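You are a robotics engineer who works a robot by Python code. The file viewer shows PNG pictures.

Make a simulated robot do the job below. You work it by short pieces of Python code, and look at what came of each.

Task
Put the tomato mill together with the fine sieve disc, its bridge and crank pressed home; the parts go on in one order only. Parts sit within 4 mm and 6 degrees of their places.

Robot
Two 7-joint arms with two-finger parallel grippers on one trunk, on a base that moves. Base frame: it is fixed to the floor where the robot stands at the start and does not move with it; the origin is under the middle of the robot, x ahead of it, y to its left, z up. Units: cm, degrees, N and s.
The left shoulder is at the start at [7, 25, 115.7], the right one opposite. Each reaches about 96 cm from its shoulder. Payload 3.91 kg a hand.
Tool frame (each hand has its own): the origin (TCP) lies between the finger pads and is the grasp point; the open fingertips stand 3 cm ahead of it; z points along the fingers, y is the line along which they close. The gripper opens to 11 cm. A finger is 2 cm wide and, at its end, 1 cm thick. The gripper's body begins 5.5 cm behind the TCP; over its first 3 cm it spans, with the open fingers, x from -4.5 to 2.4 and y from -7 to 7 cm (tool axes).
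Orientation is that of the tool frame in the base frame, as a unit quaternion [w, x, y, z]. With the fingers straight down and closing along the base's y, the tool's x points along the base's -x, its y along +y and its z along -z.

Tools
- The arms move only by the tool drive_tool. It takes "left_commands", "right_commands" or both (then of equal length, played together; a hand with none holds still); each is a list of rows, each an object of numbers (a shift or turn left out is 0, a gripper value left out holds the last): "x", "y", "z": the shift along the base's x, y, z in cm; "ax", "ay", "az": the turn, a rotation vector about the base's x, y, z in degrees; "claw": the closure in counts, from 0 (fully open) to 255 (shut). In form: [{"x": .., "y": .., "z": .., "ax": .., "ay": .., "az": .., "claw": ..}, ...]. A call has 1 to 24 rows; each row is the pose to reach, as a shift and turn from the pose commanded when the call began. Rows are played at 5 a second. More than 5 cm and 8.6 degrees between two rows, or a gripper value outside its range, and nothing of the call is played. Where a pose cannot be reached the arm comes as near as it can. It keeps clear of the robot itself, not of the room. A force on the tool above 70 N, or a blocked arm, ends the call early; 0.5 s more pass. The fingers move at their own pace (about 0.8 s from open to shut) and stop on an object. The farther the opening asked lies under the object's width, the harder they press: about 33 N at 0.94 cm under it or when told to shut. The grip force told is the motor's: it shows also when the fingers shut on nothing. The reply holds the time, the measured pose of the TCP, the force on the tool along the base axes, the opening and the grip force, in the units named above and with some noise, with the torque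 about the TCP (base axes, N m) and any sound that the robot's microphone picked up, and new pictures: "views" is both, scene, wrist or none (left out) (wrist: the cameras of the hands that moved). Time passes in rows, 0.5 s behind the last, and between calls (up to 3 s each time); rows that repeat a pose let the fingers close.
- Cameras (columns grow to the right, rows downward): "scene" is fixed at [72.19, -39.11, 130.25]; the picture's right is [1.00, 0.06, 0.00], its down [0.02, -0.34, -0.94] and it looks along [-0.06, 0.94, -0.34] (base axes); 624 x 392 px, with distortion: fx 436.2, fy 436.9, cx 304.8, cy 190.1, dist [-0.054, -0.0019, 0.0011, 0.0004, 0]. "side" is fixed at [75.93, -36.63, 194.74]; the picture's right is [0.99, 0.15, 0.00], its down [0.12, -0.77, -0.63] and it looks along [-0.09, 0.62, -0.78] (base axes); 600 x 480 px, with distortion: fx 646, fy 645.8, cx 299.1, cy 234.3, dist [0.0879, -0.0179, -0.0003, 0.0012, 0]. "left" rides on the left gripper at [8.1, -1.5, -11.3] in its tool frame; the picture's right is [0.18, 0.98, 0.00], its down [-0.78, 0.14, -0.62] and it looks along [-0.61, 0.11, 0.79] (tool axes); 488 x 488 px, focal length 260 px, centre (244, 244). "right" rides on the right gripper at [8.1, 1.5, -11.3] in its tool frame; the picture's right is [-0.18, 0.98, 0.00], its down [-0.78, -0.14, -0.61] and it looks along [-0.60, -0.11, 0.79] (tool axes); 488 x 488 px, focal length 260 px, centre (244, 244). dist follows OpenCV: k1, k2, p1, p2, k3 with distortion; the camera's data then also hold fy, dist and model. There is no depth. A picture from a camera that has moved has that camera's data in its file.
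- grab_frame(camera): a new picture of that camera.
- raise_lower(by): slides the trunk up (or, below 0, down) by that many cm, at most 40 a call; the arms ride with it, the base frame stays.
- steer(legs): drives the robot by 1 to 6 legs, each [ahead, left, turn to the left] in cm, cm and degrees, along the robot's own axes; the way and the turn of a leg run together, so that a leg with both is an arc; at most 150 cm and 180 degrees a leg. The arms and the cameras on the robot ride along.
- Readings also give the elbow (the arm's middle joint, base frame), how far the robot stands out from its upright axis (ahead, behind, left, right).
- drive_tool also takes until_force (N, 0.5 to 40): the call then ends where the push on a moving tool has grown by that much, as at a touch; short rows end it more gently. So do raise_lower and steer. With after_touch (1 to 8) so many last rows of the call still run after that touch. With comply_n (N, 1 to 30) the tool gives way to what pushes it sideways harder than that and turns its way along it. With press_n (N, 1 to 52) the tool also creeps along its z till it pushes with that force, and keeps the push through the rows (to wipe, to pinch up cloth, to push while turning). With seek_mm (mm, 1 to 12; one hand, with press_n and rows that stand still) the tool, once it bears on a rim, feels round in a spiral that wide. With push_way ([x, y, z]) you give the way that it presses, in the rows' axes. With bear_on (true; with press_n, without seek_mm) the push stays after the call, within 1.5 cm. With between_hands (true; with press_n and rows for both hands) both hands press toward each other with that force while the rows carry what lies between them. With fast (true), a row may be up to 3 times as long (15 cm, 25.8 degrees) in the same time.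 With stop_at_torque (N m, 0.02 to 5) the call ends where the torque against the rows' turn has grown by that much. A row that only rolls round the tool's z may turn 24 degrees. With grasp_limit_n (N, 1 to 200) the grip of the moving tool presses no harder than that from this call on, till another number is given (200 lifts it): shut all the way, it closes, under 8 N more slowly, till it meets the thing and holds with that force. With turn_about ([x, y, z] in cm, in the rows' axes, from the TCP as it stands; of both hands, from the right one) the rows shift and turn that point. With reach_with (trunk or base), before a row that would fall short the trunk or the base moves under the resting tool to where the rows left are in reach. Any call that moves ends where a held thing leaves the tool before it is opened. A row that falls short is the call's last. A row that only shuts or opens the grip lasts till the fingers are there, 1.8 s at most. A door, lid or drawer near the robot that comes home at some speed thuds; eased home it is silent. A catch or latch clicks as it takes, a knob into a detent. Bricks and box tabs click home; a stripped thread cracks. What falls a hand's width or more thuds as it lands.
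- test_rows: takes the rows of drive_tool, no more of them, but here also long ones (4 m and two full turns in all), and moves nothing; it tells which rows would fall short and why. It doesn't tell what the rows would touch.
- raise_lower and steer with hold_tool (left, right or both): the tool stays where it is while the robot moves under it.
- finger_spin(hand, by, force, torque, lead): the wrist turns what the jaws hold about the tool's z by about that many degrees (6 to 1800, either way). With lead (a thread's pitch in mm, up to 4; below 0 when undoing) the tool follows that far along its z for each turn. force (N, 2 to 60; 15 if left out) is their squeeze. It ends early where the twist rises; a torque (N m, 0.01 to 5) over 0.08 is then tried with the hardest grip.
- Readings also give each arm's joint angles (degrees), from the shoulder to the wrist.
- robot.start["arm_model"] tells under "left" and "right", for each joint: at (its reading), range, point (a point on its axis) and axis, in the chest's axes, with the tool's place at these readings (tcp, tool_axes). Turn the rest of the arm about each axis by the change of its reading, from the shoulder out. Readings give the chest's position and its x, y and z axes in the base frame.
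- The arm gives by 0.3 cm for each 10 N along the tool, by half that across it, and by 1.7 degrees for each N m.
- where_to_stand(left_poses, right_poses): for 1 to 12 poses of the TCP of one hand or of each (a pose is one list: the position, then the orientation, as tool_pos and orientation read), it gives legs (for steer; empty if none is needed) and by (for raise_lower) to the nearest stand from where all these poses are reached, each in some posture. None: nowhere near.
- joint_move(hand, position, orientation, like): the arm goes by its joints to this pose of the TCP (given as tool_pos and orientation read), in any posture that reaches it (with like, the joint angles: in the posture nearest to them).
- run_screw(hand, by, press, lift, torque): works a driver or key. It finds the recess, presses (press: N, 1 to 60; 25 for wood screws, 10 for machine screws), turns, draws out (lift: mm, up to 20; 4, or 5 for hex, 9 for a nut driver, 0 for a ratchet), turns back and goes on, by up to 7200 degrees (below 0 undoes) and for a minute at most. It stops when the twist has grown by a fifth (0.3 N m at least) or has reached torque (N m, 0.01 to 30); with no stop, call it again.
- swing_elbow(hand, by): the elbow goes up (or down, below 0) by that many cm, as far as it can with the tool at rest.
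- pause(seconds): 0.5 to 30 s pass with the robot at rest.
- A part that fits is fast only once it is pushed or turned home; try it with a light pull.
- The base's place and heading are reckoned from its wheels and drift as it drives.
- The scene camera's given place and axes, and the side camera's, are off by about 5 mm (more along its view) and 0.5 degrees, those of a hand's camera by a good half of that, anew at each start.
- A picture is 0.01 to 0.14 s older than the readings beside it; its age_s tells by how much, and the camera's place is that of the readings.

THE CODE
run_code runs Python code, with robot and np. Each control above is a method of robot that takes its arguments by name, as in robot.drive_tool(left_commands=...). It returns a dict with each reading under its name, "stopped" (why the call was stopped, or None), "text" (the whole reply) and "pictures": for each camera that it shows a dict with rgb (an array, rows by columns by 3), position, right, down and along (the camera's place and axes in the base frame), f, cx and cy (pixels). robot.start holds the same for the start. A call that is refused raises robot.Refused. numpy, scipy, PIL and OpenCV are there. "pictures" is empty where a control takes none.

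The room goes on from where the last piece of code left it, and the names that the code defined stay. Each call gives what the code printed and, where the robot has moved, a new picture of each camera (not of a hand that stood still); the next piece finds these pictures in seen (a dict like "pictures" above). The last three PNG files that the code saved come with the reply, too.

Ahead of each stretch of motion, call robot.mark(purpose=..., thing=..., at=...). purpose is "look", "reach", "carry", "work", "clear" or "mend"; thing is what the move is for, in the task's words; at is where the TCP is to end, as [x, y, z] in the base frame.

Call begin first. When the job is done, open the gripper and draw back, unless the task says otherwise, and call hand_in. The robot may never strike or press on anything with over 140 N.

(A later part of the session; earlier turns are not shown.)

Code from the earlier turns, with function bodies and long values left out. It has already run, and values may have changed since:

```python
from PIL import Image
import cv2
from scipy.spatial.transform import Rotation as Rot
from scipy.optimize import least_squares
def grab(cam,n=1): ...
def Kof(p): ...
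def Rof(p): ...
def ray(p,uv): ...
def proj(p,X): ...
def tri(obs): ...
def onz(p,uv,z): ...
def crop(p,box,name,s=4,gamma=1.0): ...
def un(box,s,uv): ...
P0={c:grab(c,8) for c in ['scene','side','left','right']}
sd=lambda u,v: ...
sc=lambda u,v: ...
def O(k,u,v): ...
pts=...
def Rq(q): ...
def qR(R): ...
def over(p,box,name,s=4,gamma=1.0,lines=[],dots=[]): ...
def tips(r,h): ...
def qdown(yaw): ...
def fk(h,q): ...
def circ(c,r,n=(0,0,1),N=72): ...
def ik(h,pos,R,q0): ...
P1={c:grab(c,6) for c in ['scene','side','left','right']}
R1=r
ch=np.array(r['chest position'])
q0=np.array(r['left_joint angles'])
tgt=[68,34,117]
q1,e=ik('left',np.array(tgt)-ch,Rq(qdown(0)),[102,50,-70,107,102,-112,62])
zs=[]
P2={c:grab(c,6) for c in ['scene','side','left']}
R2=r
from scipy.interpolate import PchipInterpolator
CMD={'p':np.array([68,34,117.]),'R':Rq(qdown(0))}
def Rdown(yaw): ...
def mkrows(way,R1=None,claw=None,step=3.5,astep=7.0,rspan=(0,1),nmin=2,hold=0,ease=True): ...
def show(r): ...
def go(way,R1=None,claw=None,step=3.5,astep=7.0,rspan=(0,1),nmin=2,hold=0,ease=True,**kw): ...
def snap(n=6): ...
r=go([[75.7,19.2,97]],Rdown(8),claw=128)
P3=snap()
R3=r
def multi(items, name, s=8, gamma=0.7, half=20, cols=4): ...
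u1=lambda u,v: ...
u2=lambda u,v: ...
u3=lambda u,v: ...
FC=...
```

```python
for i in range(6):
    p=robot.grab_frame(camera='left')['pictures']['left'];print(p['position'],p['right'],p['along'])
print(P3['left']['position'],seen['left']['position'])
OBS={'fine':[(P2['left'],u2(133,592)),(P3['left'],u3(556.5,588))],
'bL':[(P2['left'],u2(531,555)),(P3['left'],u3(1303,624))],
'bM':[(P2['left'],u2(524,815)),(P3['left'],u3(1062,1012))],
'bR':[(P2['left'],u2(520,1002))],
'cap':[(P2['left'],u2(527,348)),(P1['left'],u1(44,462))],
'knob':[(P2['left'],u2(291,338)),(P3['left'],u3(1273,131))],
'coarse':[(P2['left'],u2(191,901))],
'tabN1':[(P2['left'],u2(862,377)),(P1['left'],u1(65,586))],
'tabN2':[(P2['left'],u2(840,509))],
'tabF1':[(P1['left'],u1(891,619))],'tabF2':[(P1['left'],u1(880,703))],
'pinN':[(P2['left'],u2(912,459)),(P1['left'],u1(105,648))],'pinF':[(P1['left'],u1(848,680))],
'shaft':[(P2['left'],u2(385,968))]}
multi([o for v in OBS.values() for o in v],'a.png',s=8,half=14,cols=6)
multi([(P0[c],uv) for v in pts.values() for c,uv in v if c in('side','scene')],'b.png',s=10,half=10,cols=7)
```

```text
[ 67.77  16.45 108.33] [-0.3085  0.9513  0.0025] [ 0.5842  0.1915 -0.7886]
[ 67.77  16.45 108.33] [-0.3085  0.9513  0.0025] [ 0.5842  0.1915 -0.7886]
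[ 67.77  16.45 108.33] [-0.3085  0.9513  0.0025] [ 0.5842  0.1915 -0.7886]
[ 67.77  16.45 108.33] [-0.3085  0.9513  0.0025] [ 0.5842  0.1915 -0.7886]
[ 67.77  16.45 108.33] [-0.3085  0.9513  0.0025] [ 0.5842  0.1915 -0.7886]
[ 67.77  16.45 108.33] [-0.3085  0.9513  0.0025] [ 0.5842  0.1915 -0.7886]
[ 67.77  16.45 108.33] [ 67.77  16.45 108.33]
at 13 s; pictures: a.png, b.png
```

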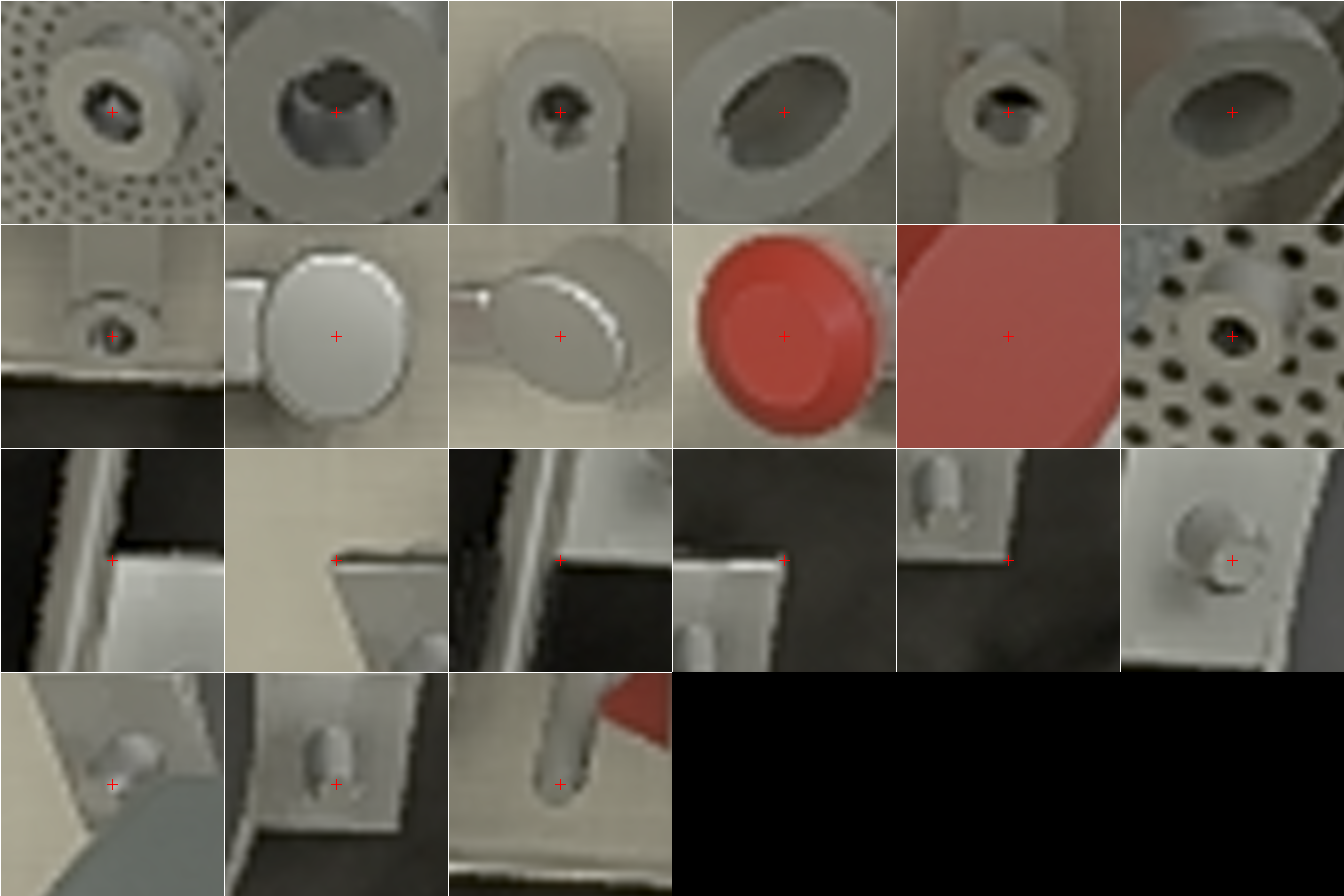

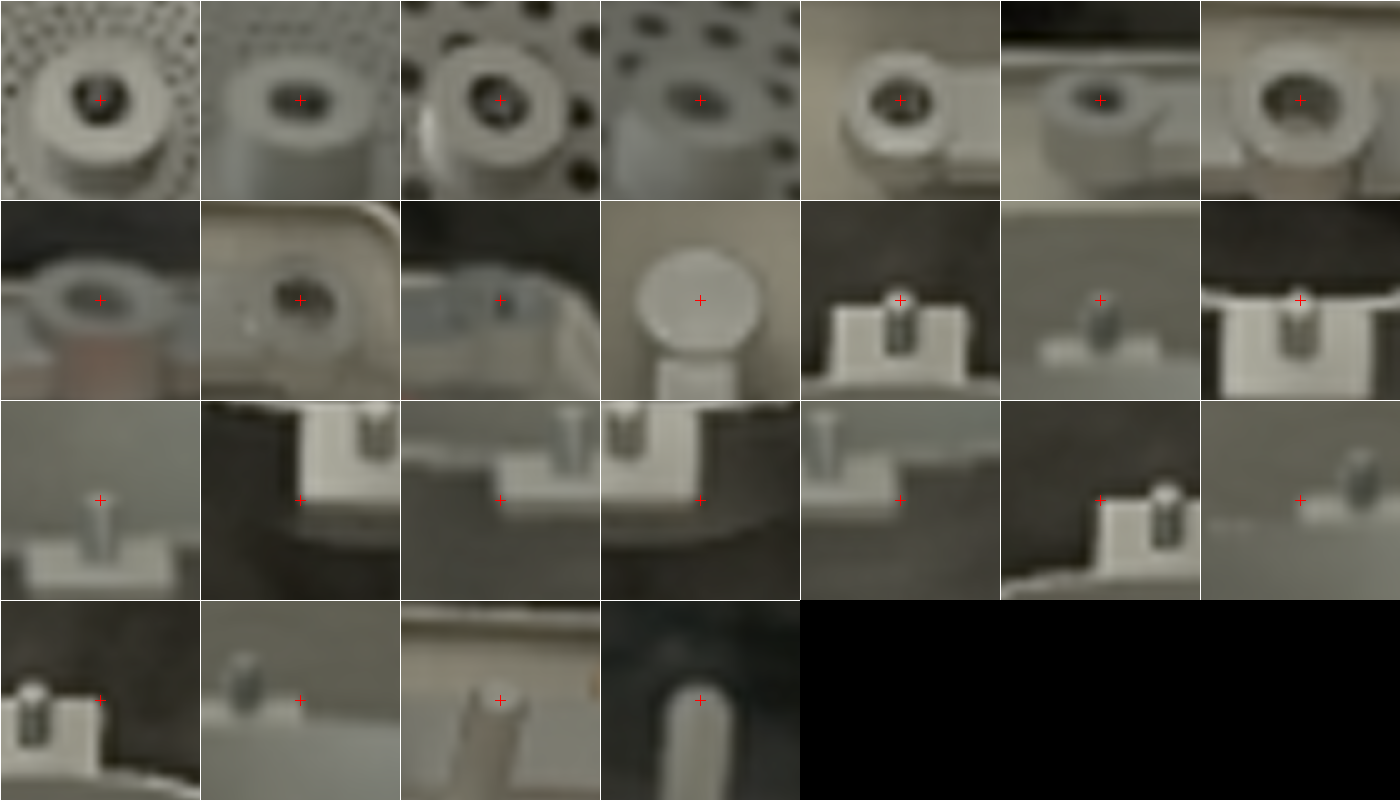

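```python
MP=np.array([8.1,-1.47,-11.3]);al=np.array([-0.605,0.1097,0.7886]);al/=np.linalg.norm(al);rt=np.cross(al,[0,0,1]);rt/=np.linalg.norm(rt);MR=np.array([rt,np.cross(al,rt),al]);print(MR.round(4))
def toolpose(p):
    Rt=Rof(p).T@MR;return np.array(p['position'])-Rt@MP,Rot.from_matrix(Rt)
TC=dict(position=MP,right=MR[0],down=MR[1],along=MR[2],f=260.5,cx=244.,cy=244.)
def kind(p): return 'left' if 'dist' not in p else ('scene' if p['f']<500 else 'side')
def adj(p,d):
    R=Rof(p);R2=Rot.from_rotvec(np.radians(d[3:6])).as_matrix()@R;q=dict(p);q['position']=np.array(p['position'])+R.T@d[:3];q['right'],q['down'],q['along']=R2
    if len(d)>6:
        q['f']=p['f']*(1+d[6]/100)
        if 'fy' in p:q['fy']=p['fy']*(1+d[6]/100)
    return q
def sh(o,du,dv): return (o[0],(o[1][0]+du,o[1][1]+dv))+tuple(o[2:])
FC[0]=sh(FC[0],.2,-.3);FC[4]=sh(FC[4],.4,-.6);FC[5]=sh(FC[5],.3,-1);FC[7]=sh(FC[7],0,-.8)
OBS['knob'][0]=sh(OBS['knob'][0],-1.2,.9);OBS['bL'][0]=sh(OBS['bL'][0],.1,.5);OBS['pinN'][0]=sh(OBS['pinN'][0],.3,.4);OBS['bM'][0]=sh(OBS['bM'][0],.1,.3)
for n,o in pts.items(): OBS[n]+=[(P0[c],uv) for c,uv in o if c in('side','scene')]
CAL={k:np.zeros(7) for k in('left','scene','side')};X={}
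def C(p): return adj(p,CAL[kind(p)])
def bundle(verbose=True):
    names=[n for n in OBS if len(OBS[n])>1];views=[]
    for n in names:
        for o in OBS[n]:
            if kind(o[0])=='left' and not any(o[0] is v for v in views):views.append(o[0])
    x0=np.r_[CAL['left'],CAL['scene'],CAL['side'],0,0,0,np.zeros(6*len(views)),np.concatenate([tri([(C(o[0]),o[1]) for o in OBS[n]])[0] for n in names])]
    groups={}
    for i,n in enumerate(names):
        for o in OBS[n]: groups.setdefault(id(o[0]),[o[0],[],[]]);groups[id(o[0])][1].append(i);groups[id(o[0])][2].append(o[1])
    vi={id(v):i for i,v in enumerate(views)}
    def f(x,rep=False):
        cal={'left':x[:7],'scene':x[7:14],'side':x[14:21]};fg=x[21:24];dv=x[24:24+6*len(views)].reshape(-1,6);Xs=x[24+6*len(views):].reshape(-1,3)
        res=[cal['left']/[.3,.3,.4,.3,.3,.3,.3],cal['scene']/[.6,.6,1,.5,.5,.5,.5],cal['side']/[.6,.6,1,.5,.5,.5,.5],fg/[.1,.3,.08],(dv/[.04,.04,.04,.08,.08,.08]).ravel()]
        for k,(p,idx,uv) in groups.items():
            q=adj(p,cal[kind(p)])
            if k in vi:q=adj(q,dv[vi[k]])
            e=proj(q,Xs[idx])-np.array(uv);res.append(e.ravel()/.4)
            if rep:print(kind(p),{names[i]:tuple(ee.round(1)) for i,ee in zip(idx,e) if abs(ee).max()>.7},dv[vi[k]].round(2) if k in vi else '')
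        e=proj(adj(TC,cal['left']),[[a*(1+fg[0]),b*(g/2+fg[1]),3+fg[2]] for _,_,a,b,g in FC])-np.array([c[1] for c in FC]);res.append(e.ravel()/.5)
        if rep:print('fing',e.round(1).tolist(),fg.round(2))
        return np.concatenate(res)
    s=least_squares(f,x0,loss='soft_l1');x=s.x;f(x,verbose)
    CAL.update(left=x[:7],scene=x[7:14],side=x[14:21]);print({k:v.round(2) for k,v in CAL.items()})
    sd_=np.sqrt(np.diag(np.linalg.inv(s.jac.T@s.jac)))[24+6*len(views):].reshape(-1,3)
    for n,p,e in zip(names,x[24+6*len(views):].reshape(-1,3),sd_):X[n]=p;print(n,p.round(2),e.round(2))
bundle()
for P in(P1,P2,P3):t,R=toolpose(P['left']);print(t.round(2),np.round(qR(R),4))
```

```text
[[ 0.1784  0.984  -0.    ]
 [-0.776   0.1407 -0.6149]
 [-0.605   0.1097  0.7886]]
left {} [ 0.02 -0.03 -0.   -0.04 -0.09 -0.03]
left {} [-0.02  0.01  0.01  0.02  0.02  0.02]
side {} 
scene {} 
left {'pinN': (np.float64(-0.1), np.float64(0.8))} [-0.01  0.01 -0.01  0.01  0.04 -0.  ]
fing [[-0.0, -0.1], [0.2, -0.4], [-0.2, -0.0], [0.1, -0.2], [0.3, 0.8], [-1.3, 2.7], [0.1, -0.6], [0.1, 0.0]] [-0.03  0.13 -0.02]
{'left': array([ 0.31, -0.14,  0.5 , -0.23, -0.18,  0.11, -0.03]), 'scene': array([ 0.01, -0.04,  0.39, -0.03,  0.14, -0.01,  0.2 ]), 'side': array([-0.18, -0.29,  0.83,  0.08,  0.16, -0.18,  0.1 ])}
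fine [75.27 18.85 88.11] [0.1  0.07 0.2 ]
bL [71.36 33.32 88.  ] [0.1  0.1  0.19]
bM [81.86 34.67 88.36] [0.12 0.11 0.2 ]
bR [92.33 36.06 87.92] [0.15 0.13 0.23]
cap [64.85 32.15 88.15] [0.11 0.09 0.21]
knob [65.55 25.14 91.88] [0.09 0.07 0.18]
coarse [89.08 20.42 88.08] [0.14 0.11 0.22]
tabN1 [ 62.47  39.77 101.3 ] [0.09 0.07 0.17]
tabN2 [ 65.22  40.25 101.18] [0.09 0.08 0.19]
tabF1 [ 59.3   63.15 101.22] [0.12 0.1  0.23]
tabF2 [ 62.09  63.57 101.23] [0.13 0.1  0.22]
pinN [ 63.69  41.17 102.51] [0.09 0.07 0.17]
pinF [ 60.82  62.13 102.53] [0.13 0.09 0.22]
shaft [84.67 30.11 96.6 ] [0.12 0.09 0.19]
[ 54.31  57.31 117.94] [-4.e-04 -0.e+00  1.e+00  1.e-04]
[ 68.13  33.94 117.07] [-1.2e-03 -6.0e-04  1.0e+00 -2.0e-04]
[75.59 19.02 97.03] [-3.000e-04 -6.710e-02  9.977e-01  1.200e-03]
at 13 s; pictures: none, as the robot has not moved
```

```python
from scipy.ndimage import map_coordinates,gaussian_filter
def edgepts(p,Xs,rng=2.5,sign=0,thr=3):
    g=gaussian_filter(p.get('flt',p['rgb']).astype(float).mean(2),.6);uv=proj(p,Xs);t=np.gradient(uv,axis=0);n=np.c_[t[:,1],-t[:,0]];n/=np.linalg.norm(n,axis=1)[:,None]
    n*=np.sign(((uv-uv.mean(0))*n).sum(1))[:,None];s=np.arange(-rng,rng+.01,.1);out=[]
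    for a,b in zip(uv,n):
        if not(3<a[0]<g.shape[1]-4 and 3<a[1]<g.shape[0]-4):continue
        q=a+np.outer(s,b);v=np.gradient(map_coordinates(g,[q[:,1],q[:,0]],order=3,prefilter=False),.1);v=abs(v) if sign==0 else v*sign
        i=v.argmax()
        if 1<i<len(s)-2 and v[i]>thr:out.append(q[i])
    return np.array(out)
from scipy.spatial import cKDTree
def cdist_(p,c,r,n,E):
    uv=proj(p,circ(c,r,n,720));d,i=cKDTree(uv[:-1]).query(E);t=uv[i+1]-uv[i];t/=np.linalg.norm(t,axis=1)[:,None];w=E-uv[i];return w[:,0]*t[:,1]-w[:,1]*t[:,0]
def fitc(views,c,r,n=(0,0,1),free='xyzr',rng=2.5,sign=0,thr=3,it=3,quiet=False):
    n=np.array(n,float);v=np.r_[c,r,n[0]/abs(n[2]),n[1]/abs(n[2])];idx=['xyzrab'.index(k) for k in free];nz=np.sign(n[2])
    for k in range(it):
        E=[edgepts(p,circ(v[:3],v[3],[v[4],v[5],nz],120),rng if k==0 else 1.5,sign,thr) for p in views]
        def f(x):
            w=v.copy();w[idx]=x;return np.concatenate([cdist_(p,w[:3],w[3],[w[4],w[5],nz],e) for p,e in zip(views,E) if len(e)])
        s=least_squares(f,v[idx],loss='cauchy',f_scale=.3);v[idx]=s.x
    if not quiet:print('c',v[:3].round(2),'r',v[3].round(3),'tilt',np.degrees(v[4:]).round(1),[len(e) for e in E],'med',np.median(abs(s.fun)).round(2))
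    return v
V=[C(P2['left']),C(P3['left']),C(P0['side']),C(P0['scene'])]
d=fitc(V[:3],[75.27,18.85,86.3],6.2,free='xyzrab',rng=4,sign=1)
hb=fitc(V,X['fine'],.5,free='xyzr',sign=1)
Vb=[C(P1['left']),C(P2['left']),C(P0['side'])]
lg=fitc(Vb[:2],[62.25,51.65,93],5.7,rng=4,sign=1)
rm=fitc(Vb,[62.25,51.65,101.3],9.55,rng=2,sign=1)
over(V[1],(150,60,330,240),'a.png',6,.8,[circ(d[:3],d[3]),circ(X['fine'],1.2),circ([*X['fine'][:2],86.5],1.2)])
over(Vb[0],(80,100,290,280),'b.png',5,.8,[circ(lg[:3],lg[3]),circ(rm[:3],rm[3]),circ(lg[:3],6.35)])
```

```text
c [75.45 18.9  85.46] r 6.539 tilt [-2.7 -0.3] [73, 60, 66] med 0.43
c [75.29 18.82 88.14] r 0.505 tilt [0. 0.] [121, 99, 121, 121] med 0.19
c [62.22 51.57 93.39] r 5.587 tilt [0. 0.] [121, 115] med 0.11
c [ 62.26  51.59 101.41] r 9.48 tilt [0. 0.] [93, 68, 120] med 0.31
at 13 s; pictures: a.png, b.png
```

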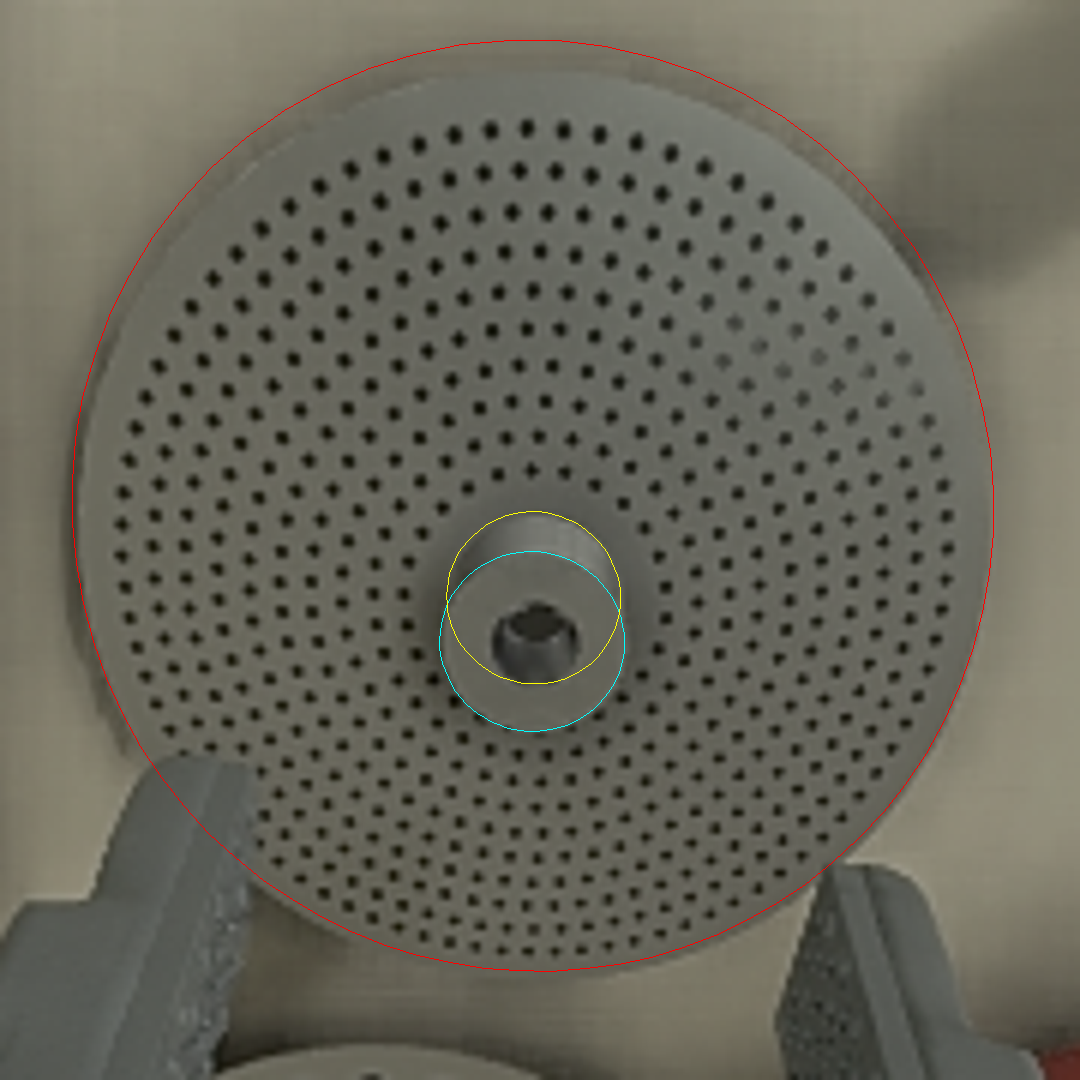

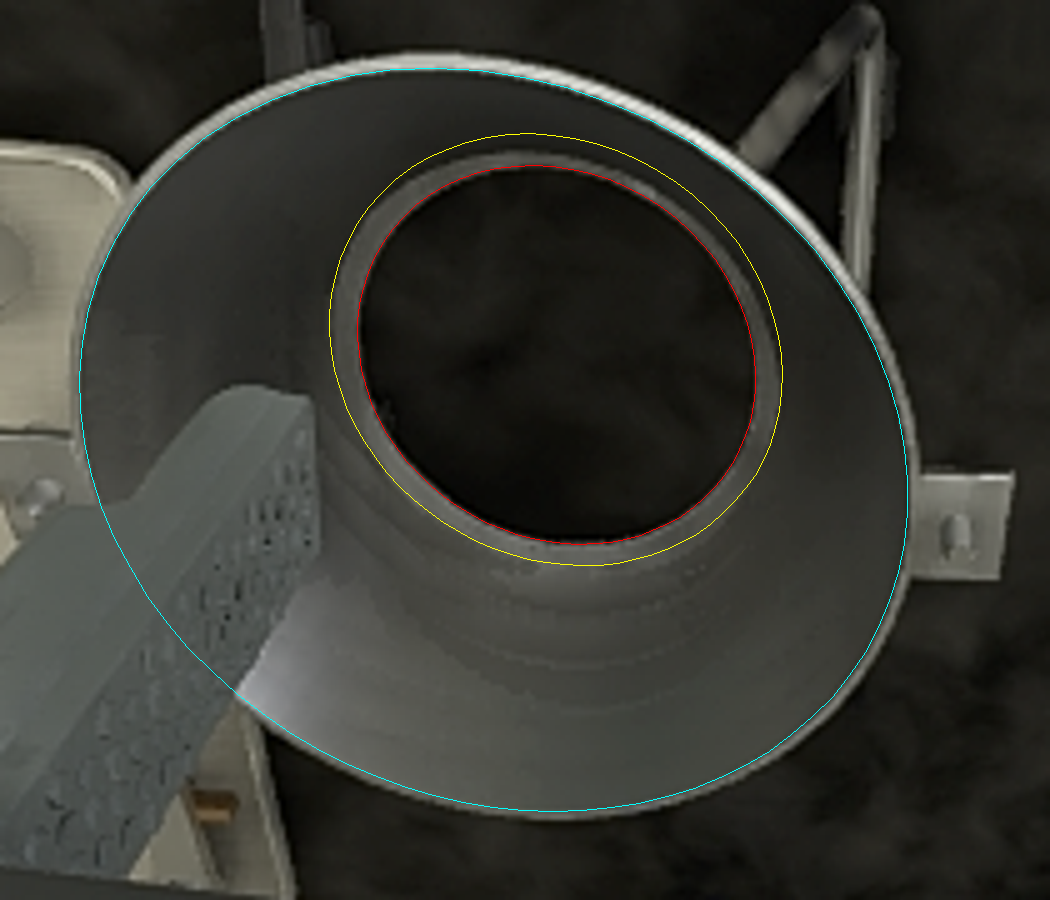

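```python
from scipy.ndimage import label,center_of_mass,median_filter
def dots(p):
    g=p['flt'].mean(2);bg=median_filter(g,9);w=np.clip((bg-g)/np.maximum(bg,5)-.18,0,None);L,n=label(w>0)
    ar=np.bincount(L.ravel());ids=[i for i in range(1,n+1) if 2<=ar[i]<=40];return np.array(center_of_mass(w,L,ids))[:,::-1]
def discfit(p,c,verbose=True):
    D=dots(p);rs=[ray(p,u) for u in D];o=rs[0][0];Vv=np.array([v for _,v in rs])
    def rad(x):
        cc=np.array([x[0],x[1],c[2]]);n=np.array([x[2],x[3],1]);t=((cc-o)@n)/(Vv@n);return np.linalg.norm(o+Vv*t[:,None]-cc,axis=1)
    x=np.array([c[0],c[1],0,0]);return rad,x
rad,x=discfit(V[1],[75.29,18.85,86.5]);rr=rad(x);m=(rr>1.5)&(rr<5.8)
print(np.histogram(rr[m],bins=np.arange(1.5,5.8,.05))[0])
def ringfit(rad,x,r0=1.7,dr=.425):
    rr=rad(x);m=(rr>1.5)&(rr<5.75);y=np.r_[x,r0,dr]
    for it in range(4):
        k=np.round((rad(y)[m]-y[4])/y[5]);s=least_squares(lambda y:rad(y)[m]-y[4]-k*y[5],y,loss='cauchy',f_scale=.02);y=s.x
    print(y[:2].round(2),np.degrees(y[2:4]).round(2),y[4:].round(3),m.sum(),np.median(abs(s.fun)).round(3));return y
ringfit(rad,x);
```

```text
[ 0  0  0  0  1 11  5  6  1  1  0  0  0  7 11 14  1  0  0  0  0  1 13 14
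 11  0  0  0  0  0 12 12 21  0  0  0  0  0  4 17 18 13  0  0  0  0  0 17
 18 23  0  0  0  0  0  1 22 24 17  0  0  0  0  0 19 16 35  0  0  0  0  0
  6 24 35 10  0  0  0  0  0 22 23 35  0]
[75.33 18.9 ] [0.2  0.49] [1.819 0.424] 541 0.004
at 13 s; pictures: none, as the robot has not moved
```

```python
def here():
    p=robot.grab_frame(camera='left')['pictures']['left'];t,R=toolpose(p);return t,R
def off(): return CMD['p']-here()[0]
def grip(claw,**kw):
    r=robot.drive_tool(left_commands=[{'claw':claw}],**kw);show(r);return r
r=go([np.array([75.31,18.87,89.85])+off()],step=2.5,claw=150)
print(here()[0],r['left_elbow'])
r=grip(255)
P4=snap();print(here()[0])
crop(P4['left'],(100,60,400,320),'a.png',4,0.8)
crop(P4['scene'],(290,260,410,370),'b.png',7,0.8)
rad,x=discfit(C(P4['left']),[75.3,18.87,86.5]);ringfit(rad,x,1.82);
```

```text
{'tool_pos': [75.38, 19.06, 89.79], 'orientation': [-0.001, -0.068, 0.998, 0.003], 'force': [0.4, 0.3, -0.4], 'moment': [-0.03, -0.01, 0.01], 'finger_gap': 4.53, 'finger_force': 0.0, 'joint angles': [86.8, 27.0, -94.5, 90.9, 86.8, -84.2, 72.0]} stopped: None
clock: 13.8
left joints allow a turn about the tool's z of: [240.0, -100.0]
[75.42454969 19.09161472 89.69056434] [57.27, 51.23, 113.0]
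{'tool_pos': [75.37, 19.07, 89.8], 'orientation': [-0.001, -0.068, 0.998, 0.003], 'force': [-0.3, -0.9, 0.4], 'mean force': [0.05, -0.1, 0.28], 'moment': [0.03, -0.04, -0.03], 'finger_gap': 2.33, 'finger_force': 32.5, 'joint angles': [86.8, 27.0, -94.5, 90.9, 86.9, -84.2, 71.9]} stopped: None
clock: 14.6
left joints allow a turn about the tool's z of: [240.0, -100.0]
[75.42290793 19.1114199  89.70019014]
[75.44 18.84] [ 2.92 -1.71] [2.02  0.419] 425 0.037
at 15 s; pictures: scene, left, side, a.png, b.png
```

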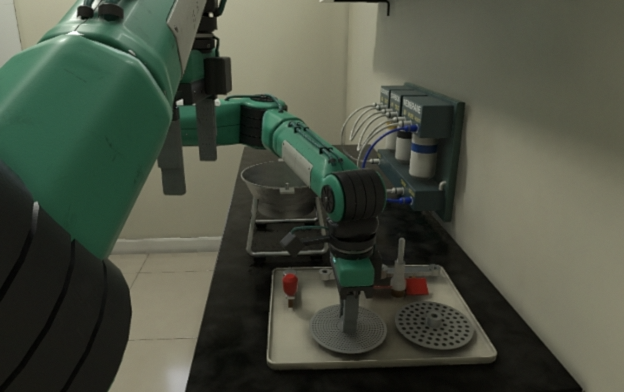

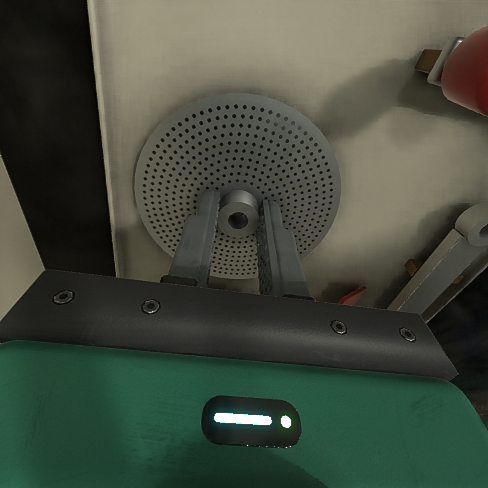

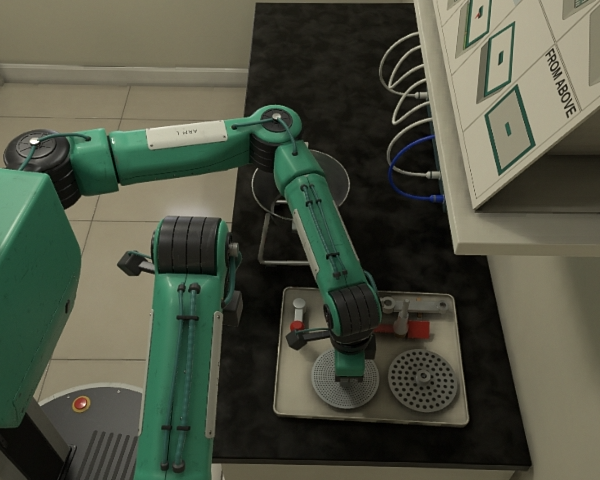

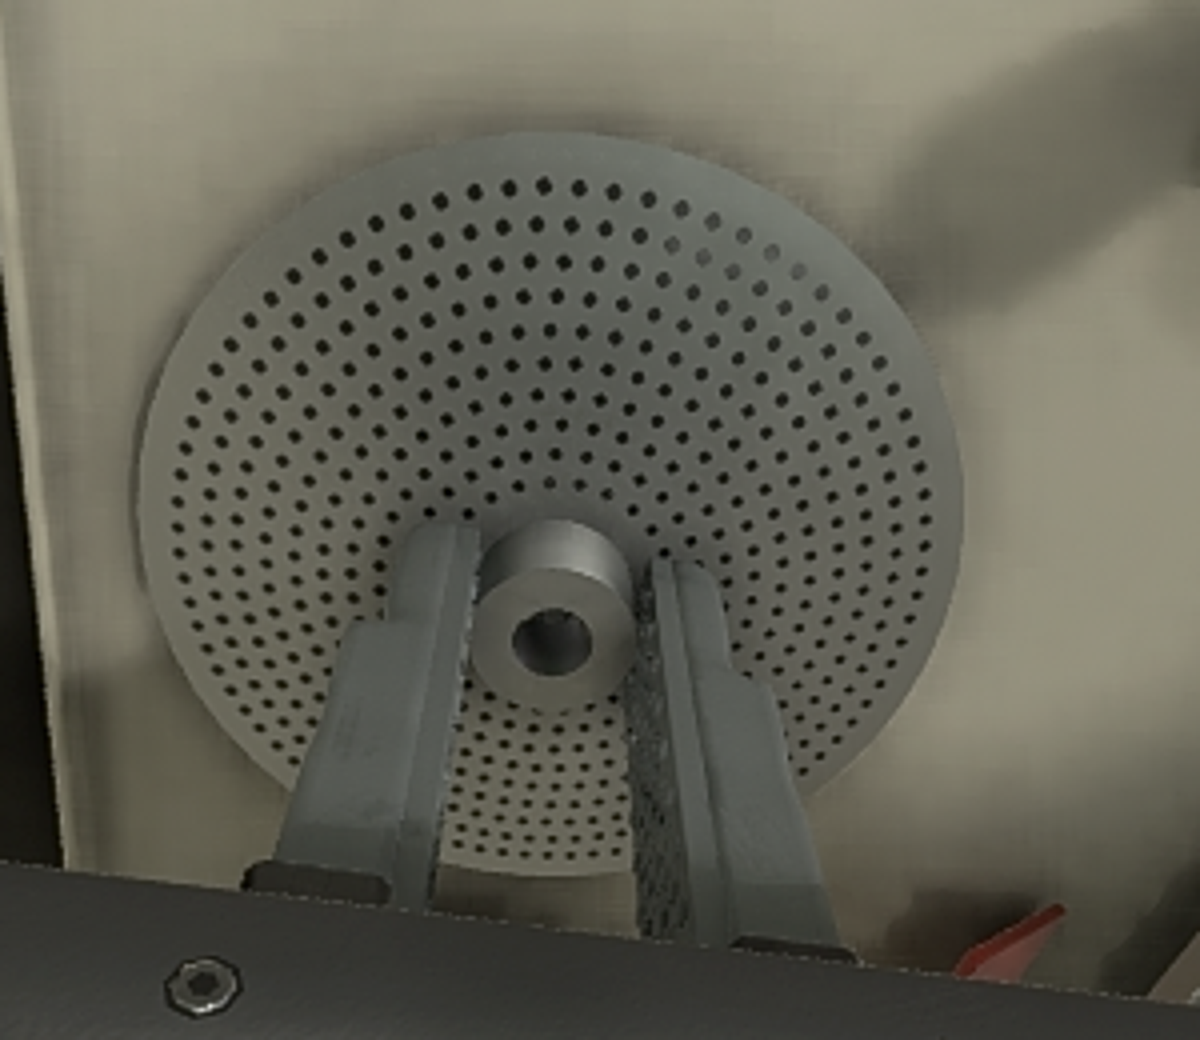

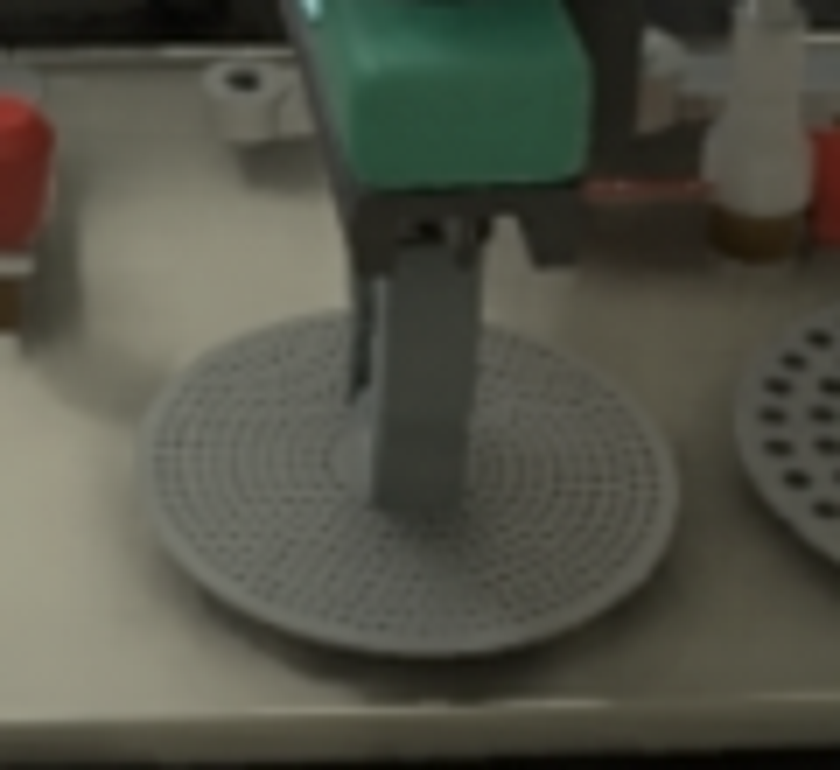

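```python
def discpose(p,c0,r0=1.819,dr=.424,n0=(0,0)):
    D=dots(p);rs=[ray(p,u) for u in D];o=rs[0][0];Vv=np.array([v for _,v in rs])
    def rad(x):
        n=np.array([x[3],x[4],1]);t=((x[:3]-o)@n)/(Vv@n);return np.linalg.norm(o+Vv*t[:,None]-x[:3],axis=1)
    best=None
    for dx in(-.2,0,.2):
      for dy in(-.2,0,.2):
        for dz in(-.4,0,.4):
          y=np.r_[np.array(c0)+[dx,dy,dz],n0];rr=rad(y);m=(rr>1.5)&(rr<5.85)
          for it in range(3):
            k=np.clip(np.round((rad(y)[m]-r0)/dr),0,9);s=least_squares(lambda y:rad(y)[m]-r0-k*dr,y,loss='cauchy',f_scale=.02);y=s.x
          e=np.median(abs(s.fun))
          if best is None or e<best[0]:best=(e,y,m.sum())
    print('disc',best[1][:3].round(2),np.degrees(best[1][3:]).round(2),round(best[0],4),best[2]);return best[1]
y=discpose(C(P4['left']),[75.33,19.05,86.5]);t,R=toolpose(P4['left']);dT=R.inv().apply(y[:3]-t);print(dT,R.inv().apply([y[3],y[4],1]),R.apply([0,0,1]))
fitc([C(P4['left'])],y[:3],6.15,free='r')
BC=np.array([62.24,51.6])
rows,_,_=mkrows([[75.4,19.1,95],[73.5,24,105.5],[67,40,110],[*BC,110],[*BC,107]]);print(len(rows));print(robot.test_rows(left_commands=rows)['text'])
print(np.array([[w['x'],w['y'],w['z']] for w in rows]+CMD['p']).round(1))
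```

```text
disc [75.46 19.11 86.43] [0.2  0.32] 0.0044 441
[-0.03888243 -0.0122071   3.27286444] [-0.00249872  0.00814192 -0.99998577] [-0.00217294  0.00279547 -0.99999373]
c [75.46 19.11 86.43] r 6.199 tilt [0. 0.] [92] med 0.2
26
Traceback (most recent call last):
  File "code18", line 19, in <module>
    rows,_,_=mkrows([[75.4,19.1,95],[73.5,24,105.5],[67,40,110],[*BC,110],[*BC,107]]);print(len(rows));print(robot.test_rows(left_commands=rows)['text'])
                                                                                                             ~~~~~~~~~~~~~~~^^^^^^^^^^^^^^^^^^^^
Refused: the rows must be a list of 1 to 24 entries
at 15 s; pictures: none, as the robot has not moved
```

```python
way=[[75.4,19.2,95],[73.5,24,105.5],[67,40,110],[62.8,50.3,109],[*BC,104]]
rows,_,_=mkrows(way,step=4.2);print(len(rows));tt=robot.test_rows(left_commands=rows)['text'];print(tt)
print((np.array([[w['x'],w['y'],w['z']] for w in rows])+CMD['p']).round(1).tolist())
assert 'fall short' not in tt
robot.mark(purpose='carry',thing='fine sieve disc',at=[62.24,51.6,97.2])
r=go(way,step=4.2);P5=snap();R5=r
crop(P5['left'],(40,20,440,320),'a.png',3.5,0.7)
t,R=toolpose(P5['left']);print(t,R.apply([0,0,1]),r['left_elbow']);y=discpose(C(P5['left']),t+R.apply(dT))
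```

```text
22
every row is in reach
[[75.4, 19.1, 90.8], [75.4, 19.1, 91.9], [75.4, 19.1, 93.1], [75.4, 19.2, 94.7], [75.3, 19.4, 96.6], [75.1, 20.1, 99.0], [74.6, 21.2, 101.8], [73.9, 22.9, 104.4], [73.2, 24.8, 106.1], [72.1, 27.5, 107.4], [70.7, 30.9, 108.6], [69.2, 34.6, 109.5], [67.7, 38.2, 109.9], [66.4, 41.4, 110.0], [65.1, 44.8, 109.8], [63.9, 47.6, 109.6], [63.1, 49.5, 109.3], [62.7, 50.4, 108.9], [62.5, 51.0, 107.9], [62.4, 51.3, 106.5], [62.3, 51.5, 105.2], [62.2, 51.6, 104.0]]
{'tool_pos': [62.37, 51.69, 104.12], 'orientation': [-0.001, -0.068, 0.998, 0.002], 'force': [-0.2, 0.7, -1.7], 'moment': [-0.03, 0.01, 0.03], 'finger_gap': 2.33, 'finger_force': 33.0, 'joint angles': [95.9, 75.4, -84.2, 114.2, 96.0, -100.0, 47.2]} stopped: None
clock: 20.0
left joints allow a turn about the tool's z of: [220.0, -120.0]
[ 62.46296966  51.67673482 104.06455362] [-0.00307185  0.00332794 -0.99998974] [32.8, 72.88, 116.47]
disc [ 62.49  51.68 100.79] [0.25 0.3 ] 0.0046 450
at 20 s; pictures: scene, left, side, a.png
```

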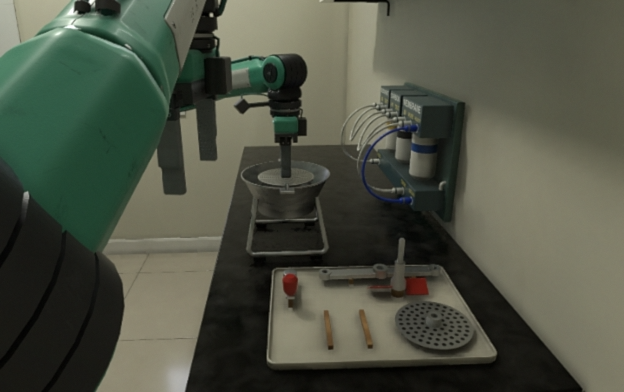

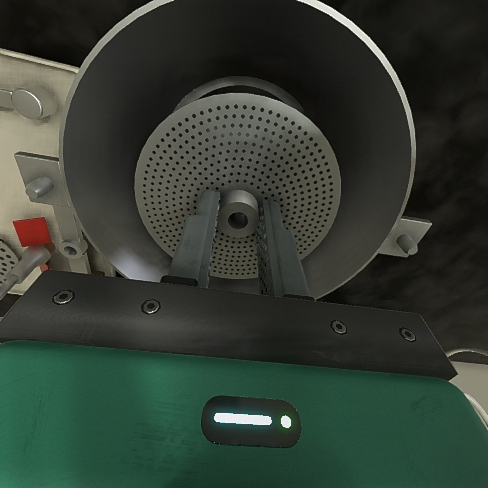

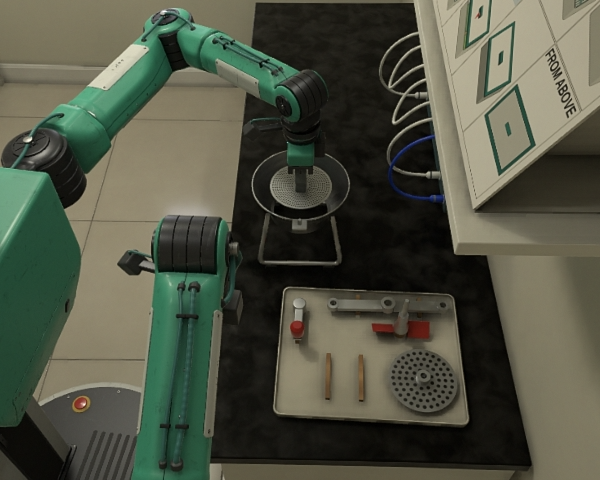

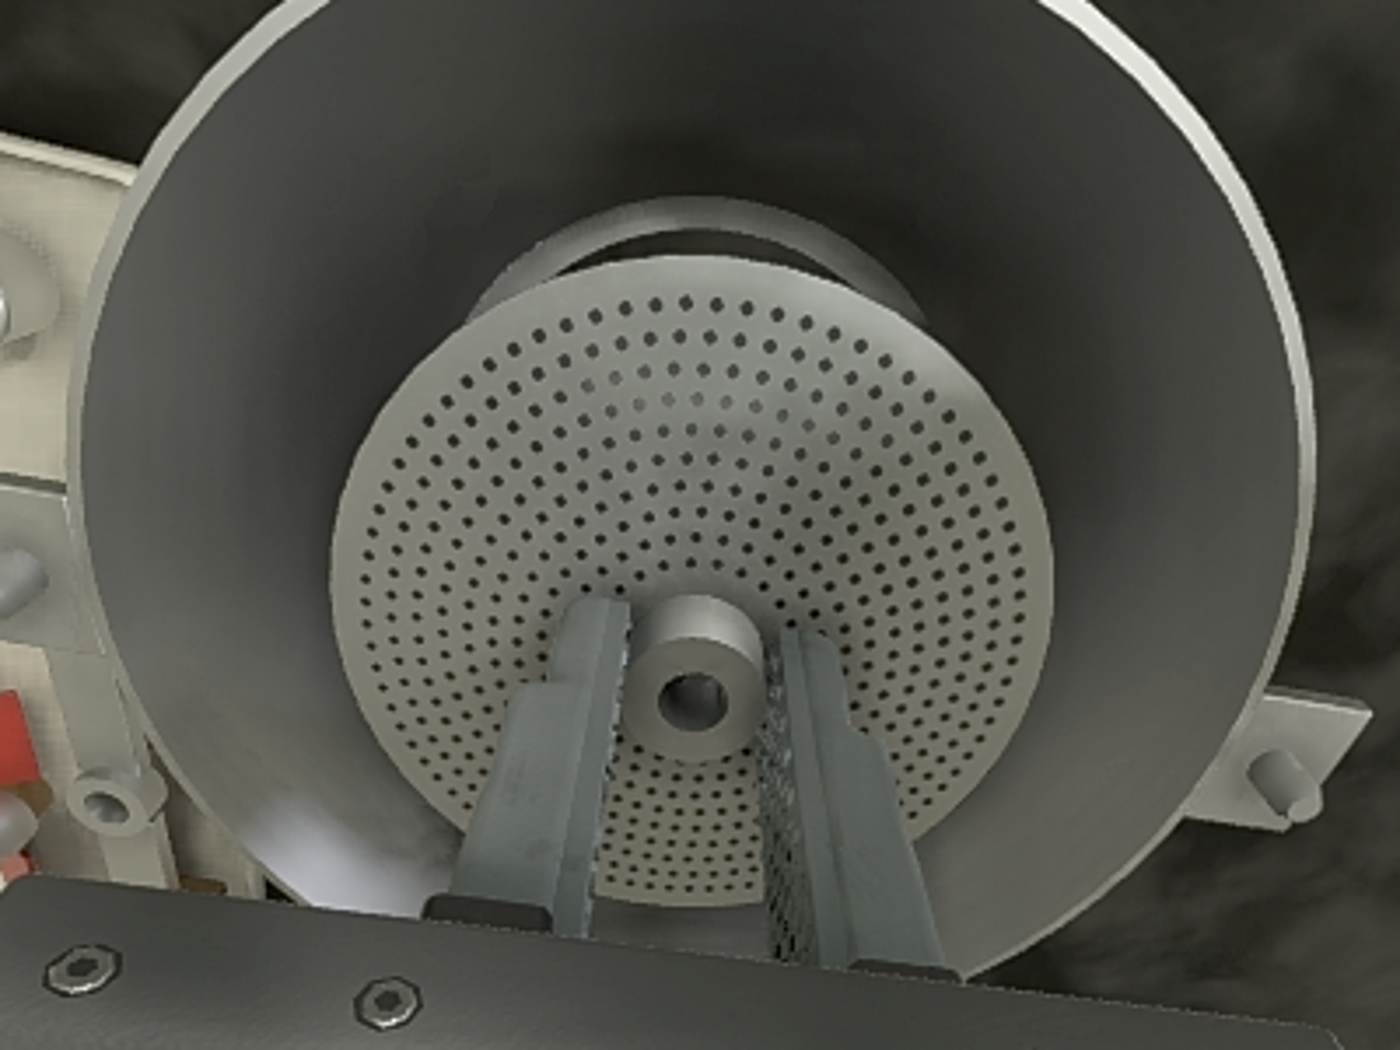

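```python
p=C(P5['left'])
a=fitc([p],[62.3,51.6,101.3],9.5,free='xyz',rng=4,sign=1)
a2=fitc([p],[62.3,51.6,101.3],9.5,free='xyr',rng=4,sign=1)
a3=fitc([p],a[:3],9.5,free='xyzab',rng=3,sign=1)
nm=['pinN','pinF','tabN1','tabN2','tabF1','tabF2','bM','cap']
U={n:proj(p,X[n])[0] for n in nm};print({k:v.round(1) for k,v in U.items()})
multi([(P5['left'],U[n]) for n in nm],'a.png',s=8,half=20)
over(p,(0,0,488,320),'b.png',3,.7,[circ(a[:3],a[3]),circ([*a[:2],93.5],5.6),circ([*a[:2],93.5],6.35)])
```

```text
c [ 62.37  51.67 101.62] r 9.5 tilt [0. 0.] [75] med 0.19
c [ 62.55  51.73 101.3 ] r 9.729 tilt [0. 0.] [75] med 0.19
c [ 62.38  51.69 101.62] r 9.5 tilt [0.2 0.3] [74] med 0.09
{'pinN': array([ 35.1, 188.3]), 'pinF': array([410.5, 246. ]), 'tabN1': array([ 16.1, 149.2]), 'tabN2': array([ 35.9, 196.9]), 'tabF1': array([430. , 218.5]), 'tabF2': array([405.4, 253.3]), 'bM': array([ 69.5, 248.7]), 'cap': array([ 26.7, 101.4])}
at 20 s; pictures: a.png, b.png
```

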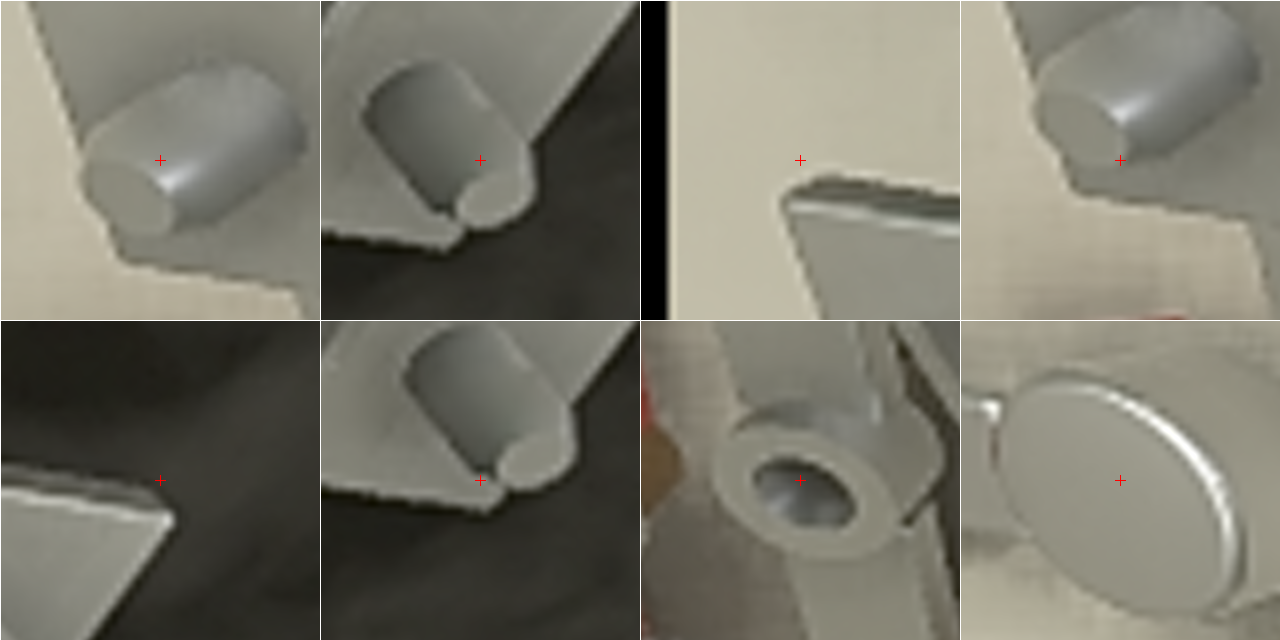

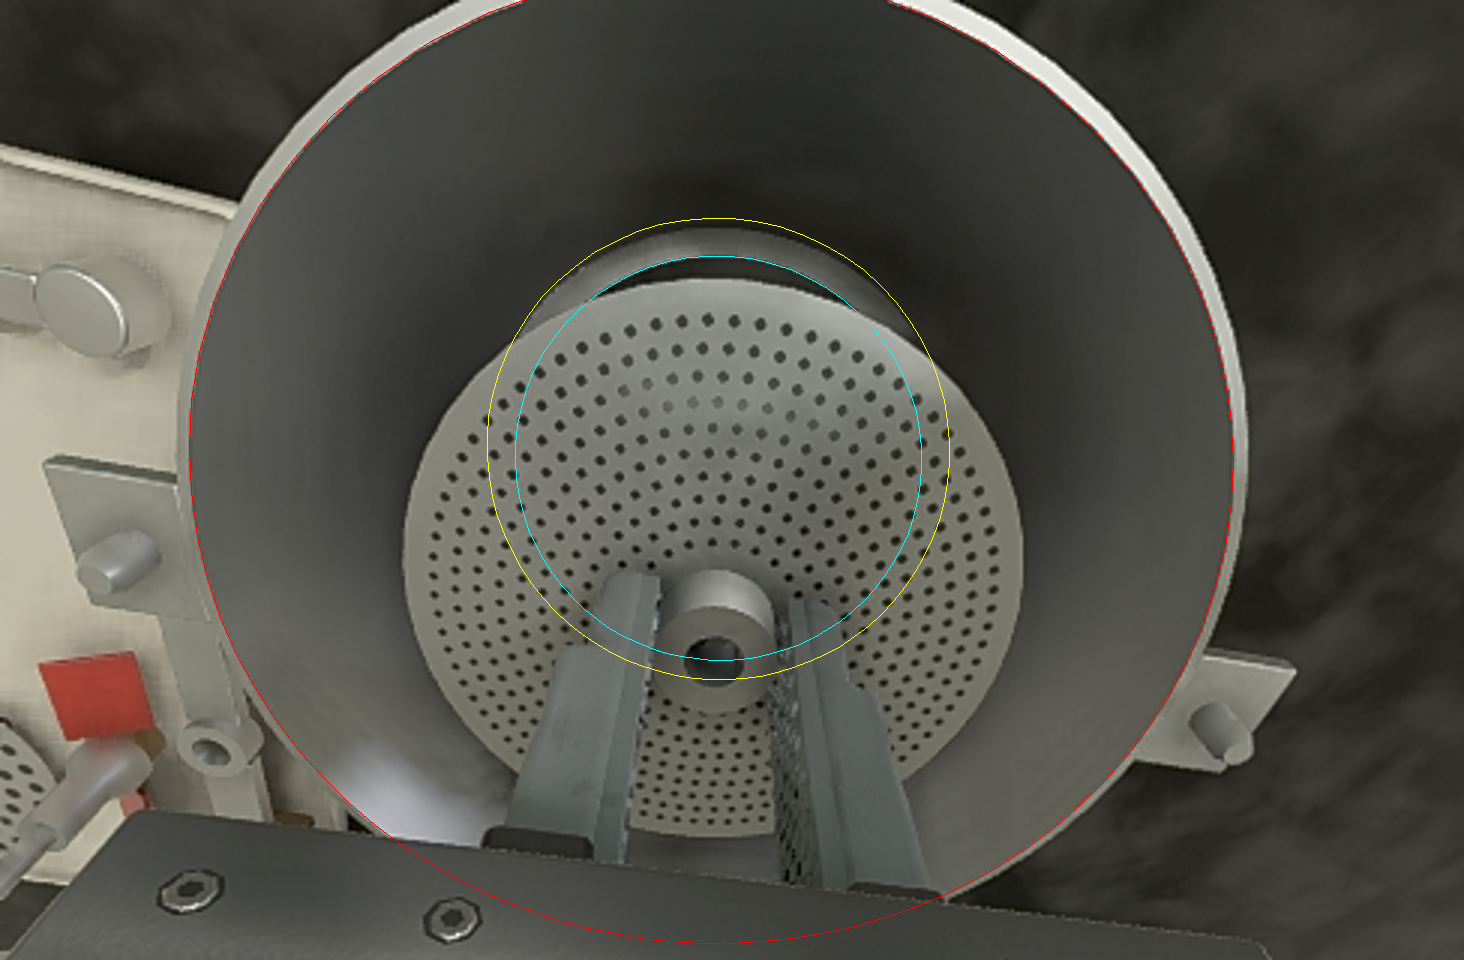

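```python
for n,d_ in zip(nm,[(-4,4.6),(1.4,5.1),(-2.1,5),(-5.4,4),(2,4.6),(1,4.1),(.4,1.4),(0,1.6)]):OBS[n].append((P5['left'],tuple(U[n]+d_)))
OBS['fine'].append((P4['left'],un((100,60),4,(552,642)))) if False else None
FC.pop(5)
bundle()
p=C(P5['left']);a3=fitc([p],a[:3],9.5,free='xyzab',rng=3,sign=1)
rm=fitc([C(P1['left']),C(P2['left']),p],a[:3],9.5,rng=2,sign=1)
y=discpose(p,t+R.apply(dT));print(R.inv().apply(y[:3]-t))
```

```text
left {} [ 0.02 -0.02  0.   -0.06 -0.1  -0.04]
left {} [-0.02  0.03  0.    0.04  0.01  0.01]
side {} 
scene {} 
left {} [ 0.01 -0.11  0.01 -0.03  0.01  0.02]
left {'pinN': (np.float64(-0.9), np.float64(0.9))} [-0.02  0.06 -0.01  0.06  0.05 -0.02]
fing [[-0.2, 0.1], [0.1, -0.0], [-0.2, -0.2], [0.0, -0.1], [0.0, 0.8], [0.2, -0.7], [0.1, 0.2]] [-0.02  0.15 -0.02]
{'left': array([ 0.34, -0.2 ,  0.48, -0.02, -0.09,  0.04, -0.18]), 'scene': array([ 0.03, -0.04,  0.08, -0.16,  0.15, -0.09,  0.12]), 'side': array([-0.23, -0.29,  0.48,  0.03,  0.14, -0.18,  0.02])}
fine [75.28 18.86 88.16] [0.1  0.07 0.19]
bL [71.38 33.31 88.09] [0.1  0.09 0.18]
bM [81.9  34.68 88.46] [0.11 0.08 0.17]
bR [92.39 36.04 88.05] [0.14 0.12 0.21]
cap [64.86 32.16 88.23] [0.1  0.07 0.18]
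knob [65.56 25.16 91.91] [0.09 0.06 0.17]
coarse [89.13 20.38 88.16] [0.13 0.1  0.2 ]
tabN1 [ 62.49  39.77 101.48] [0.08 0.05 0.15]
tabN2 [ 65.19  40.14 101.49] [0.09 0.06 0.15]
tabF1 [ 59.29  63.09 101.55] [0.1  0.09 0.18]
tabF2 [ 62.09  63.51 101.52] [0.11 0.09 0.18]
pinN [ 63.68  41.12 102.75] [0.08 0.05 0.15]
pinF [ 60.82  62.08 102.84] [0.1  0.08 0.17]
shaft [84.72 30.09 96.7 ] [0.12 0.09 0.19]
c [ 62.36  51.69 101.65] r 9.5 tilt [0.  0.3] [74] med 0.08
c [ 62.28  51.59 101.49] r 9.5 tilt [0. 0.] [93, 68, 25] med 0.18
disc [ 62.47  51.68 100.82] [0.04 0.27] 0.0045 450
[-0.01770311 -0.00898165  3.24400163]
at 20 s; pictures: none, as the robot has not moved
```

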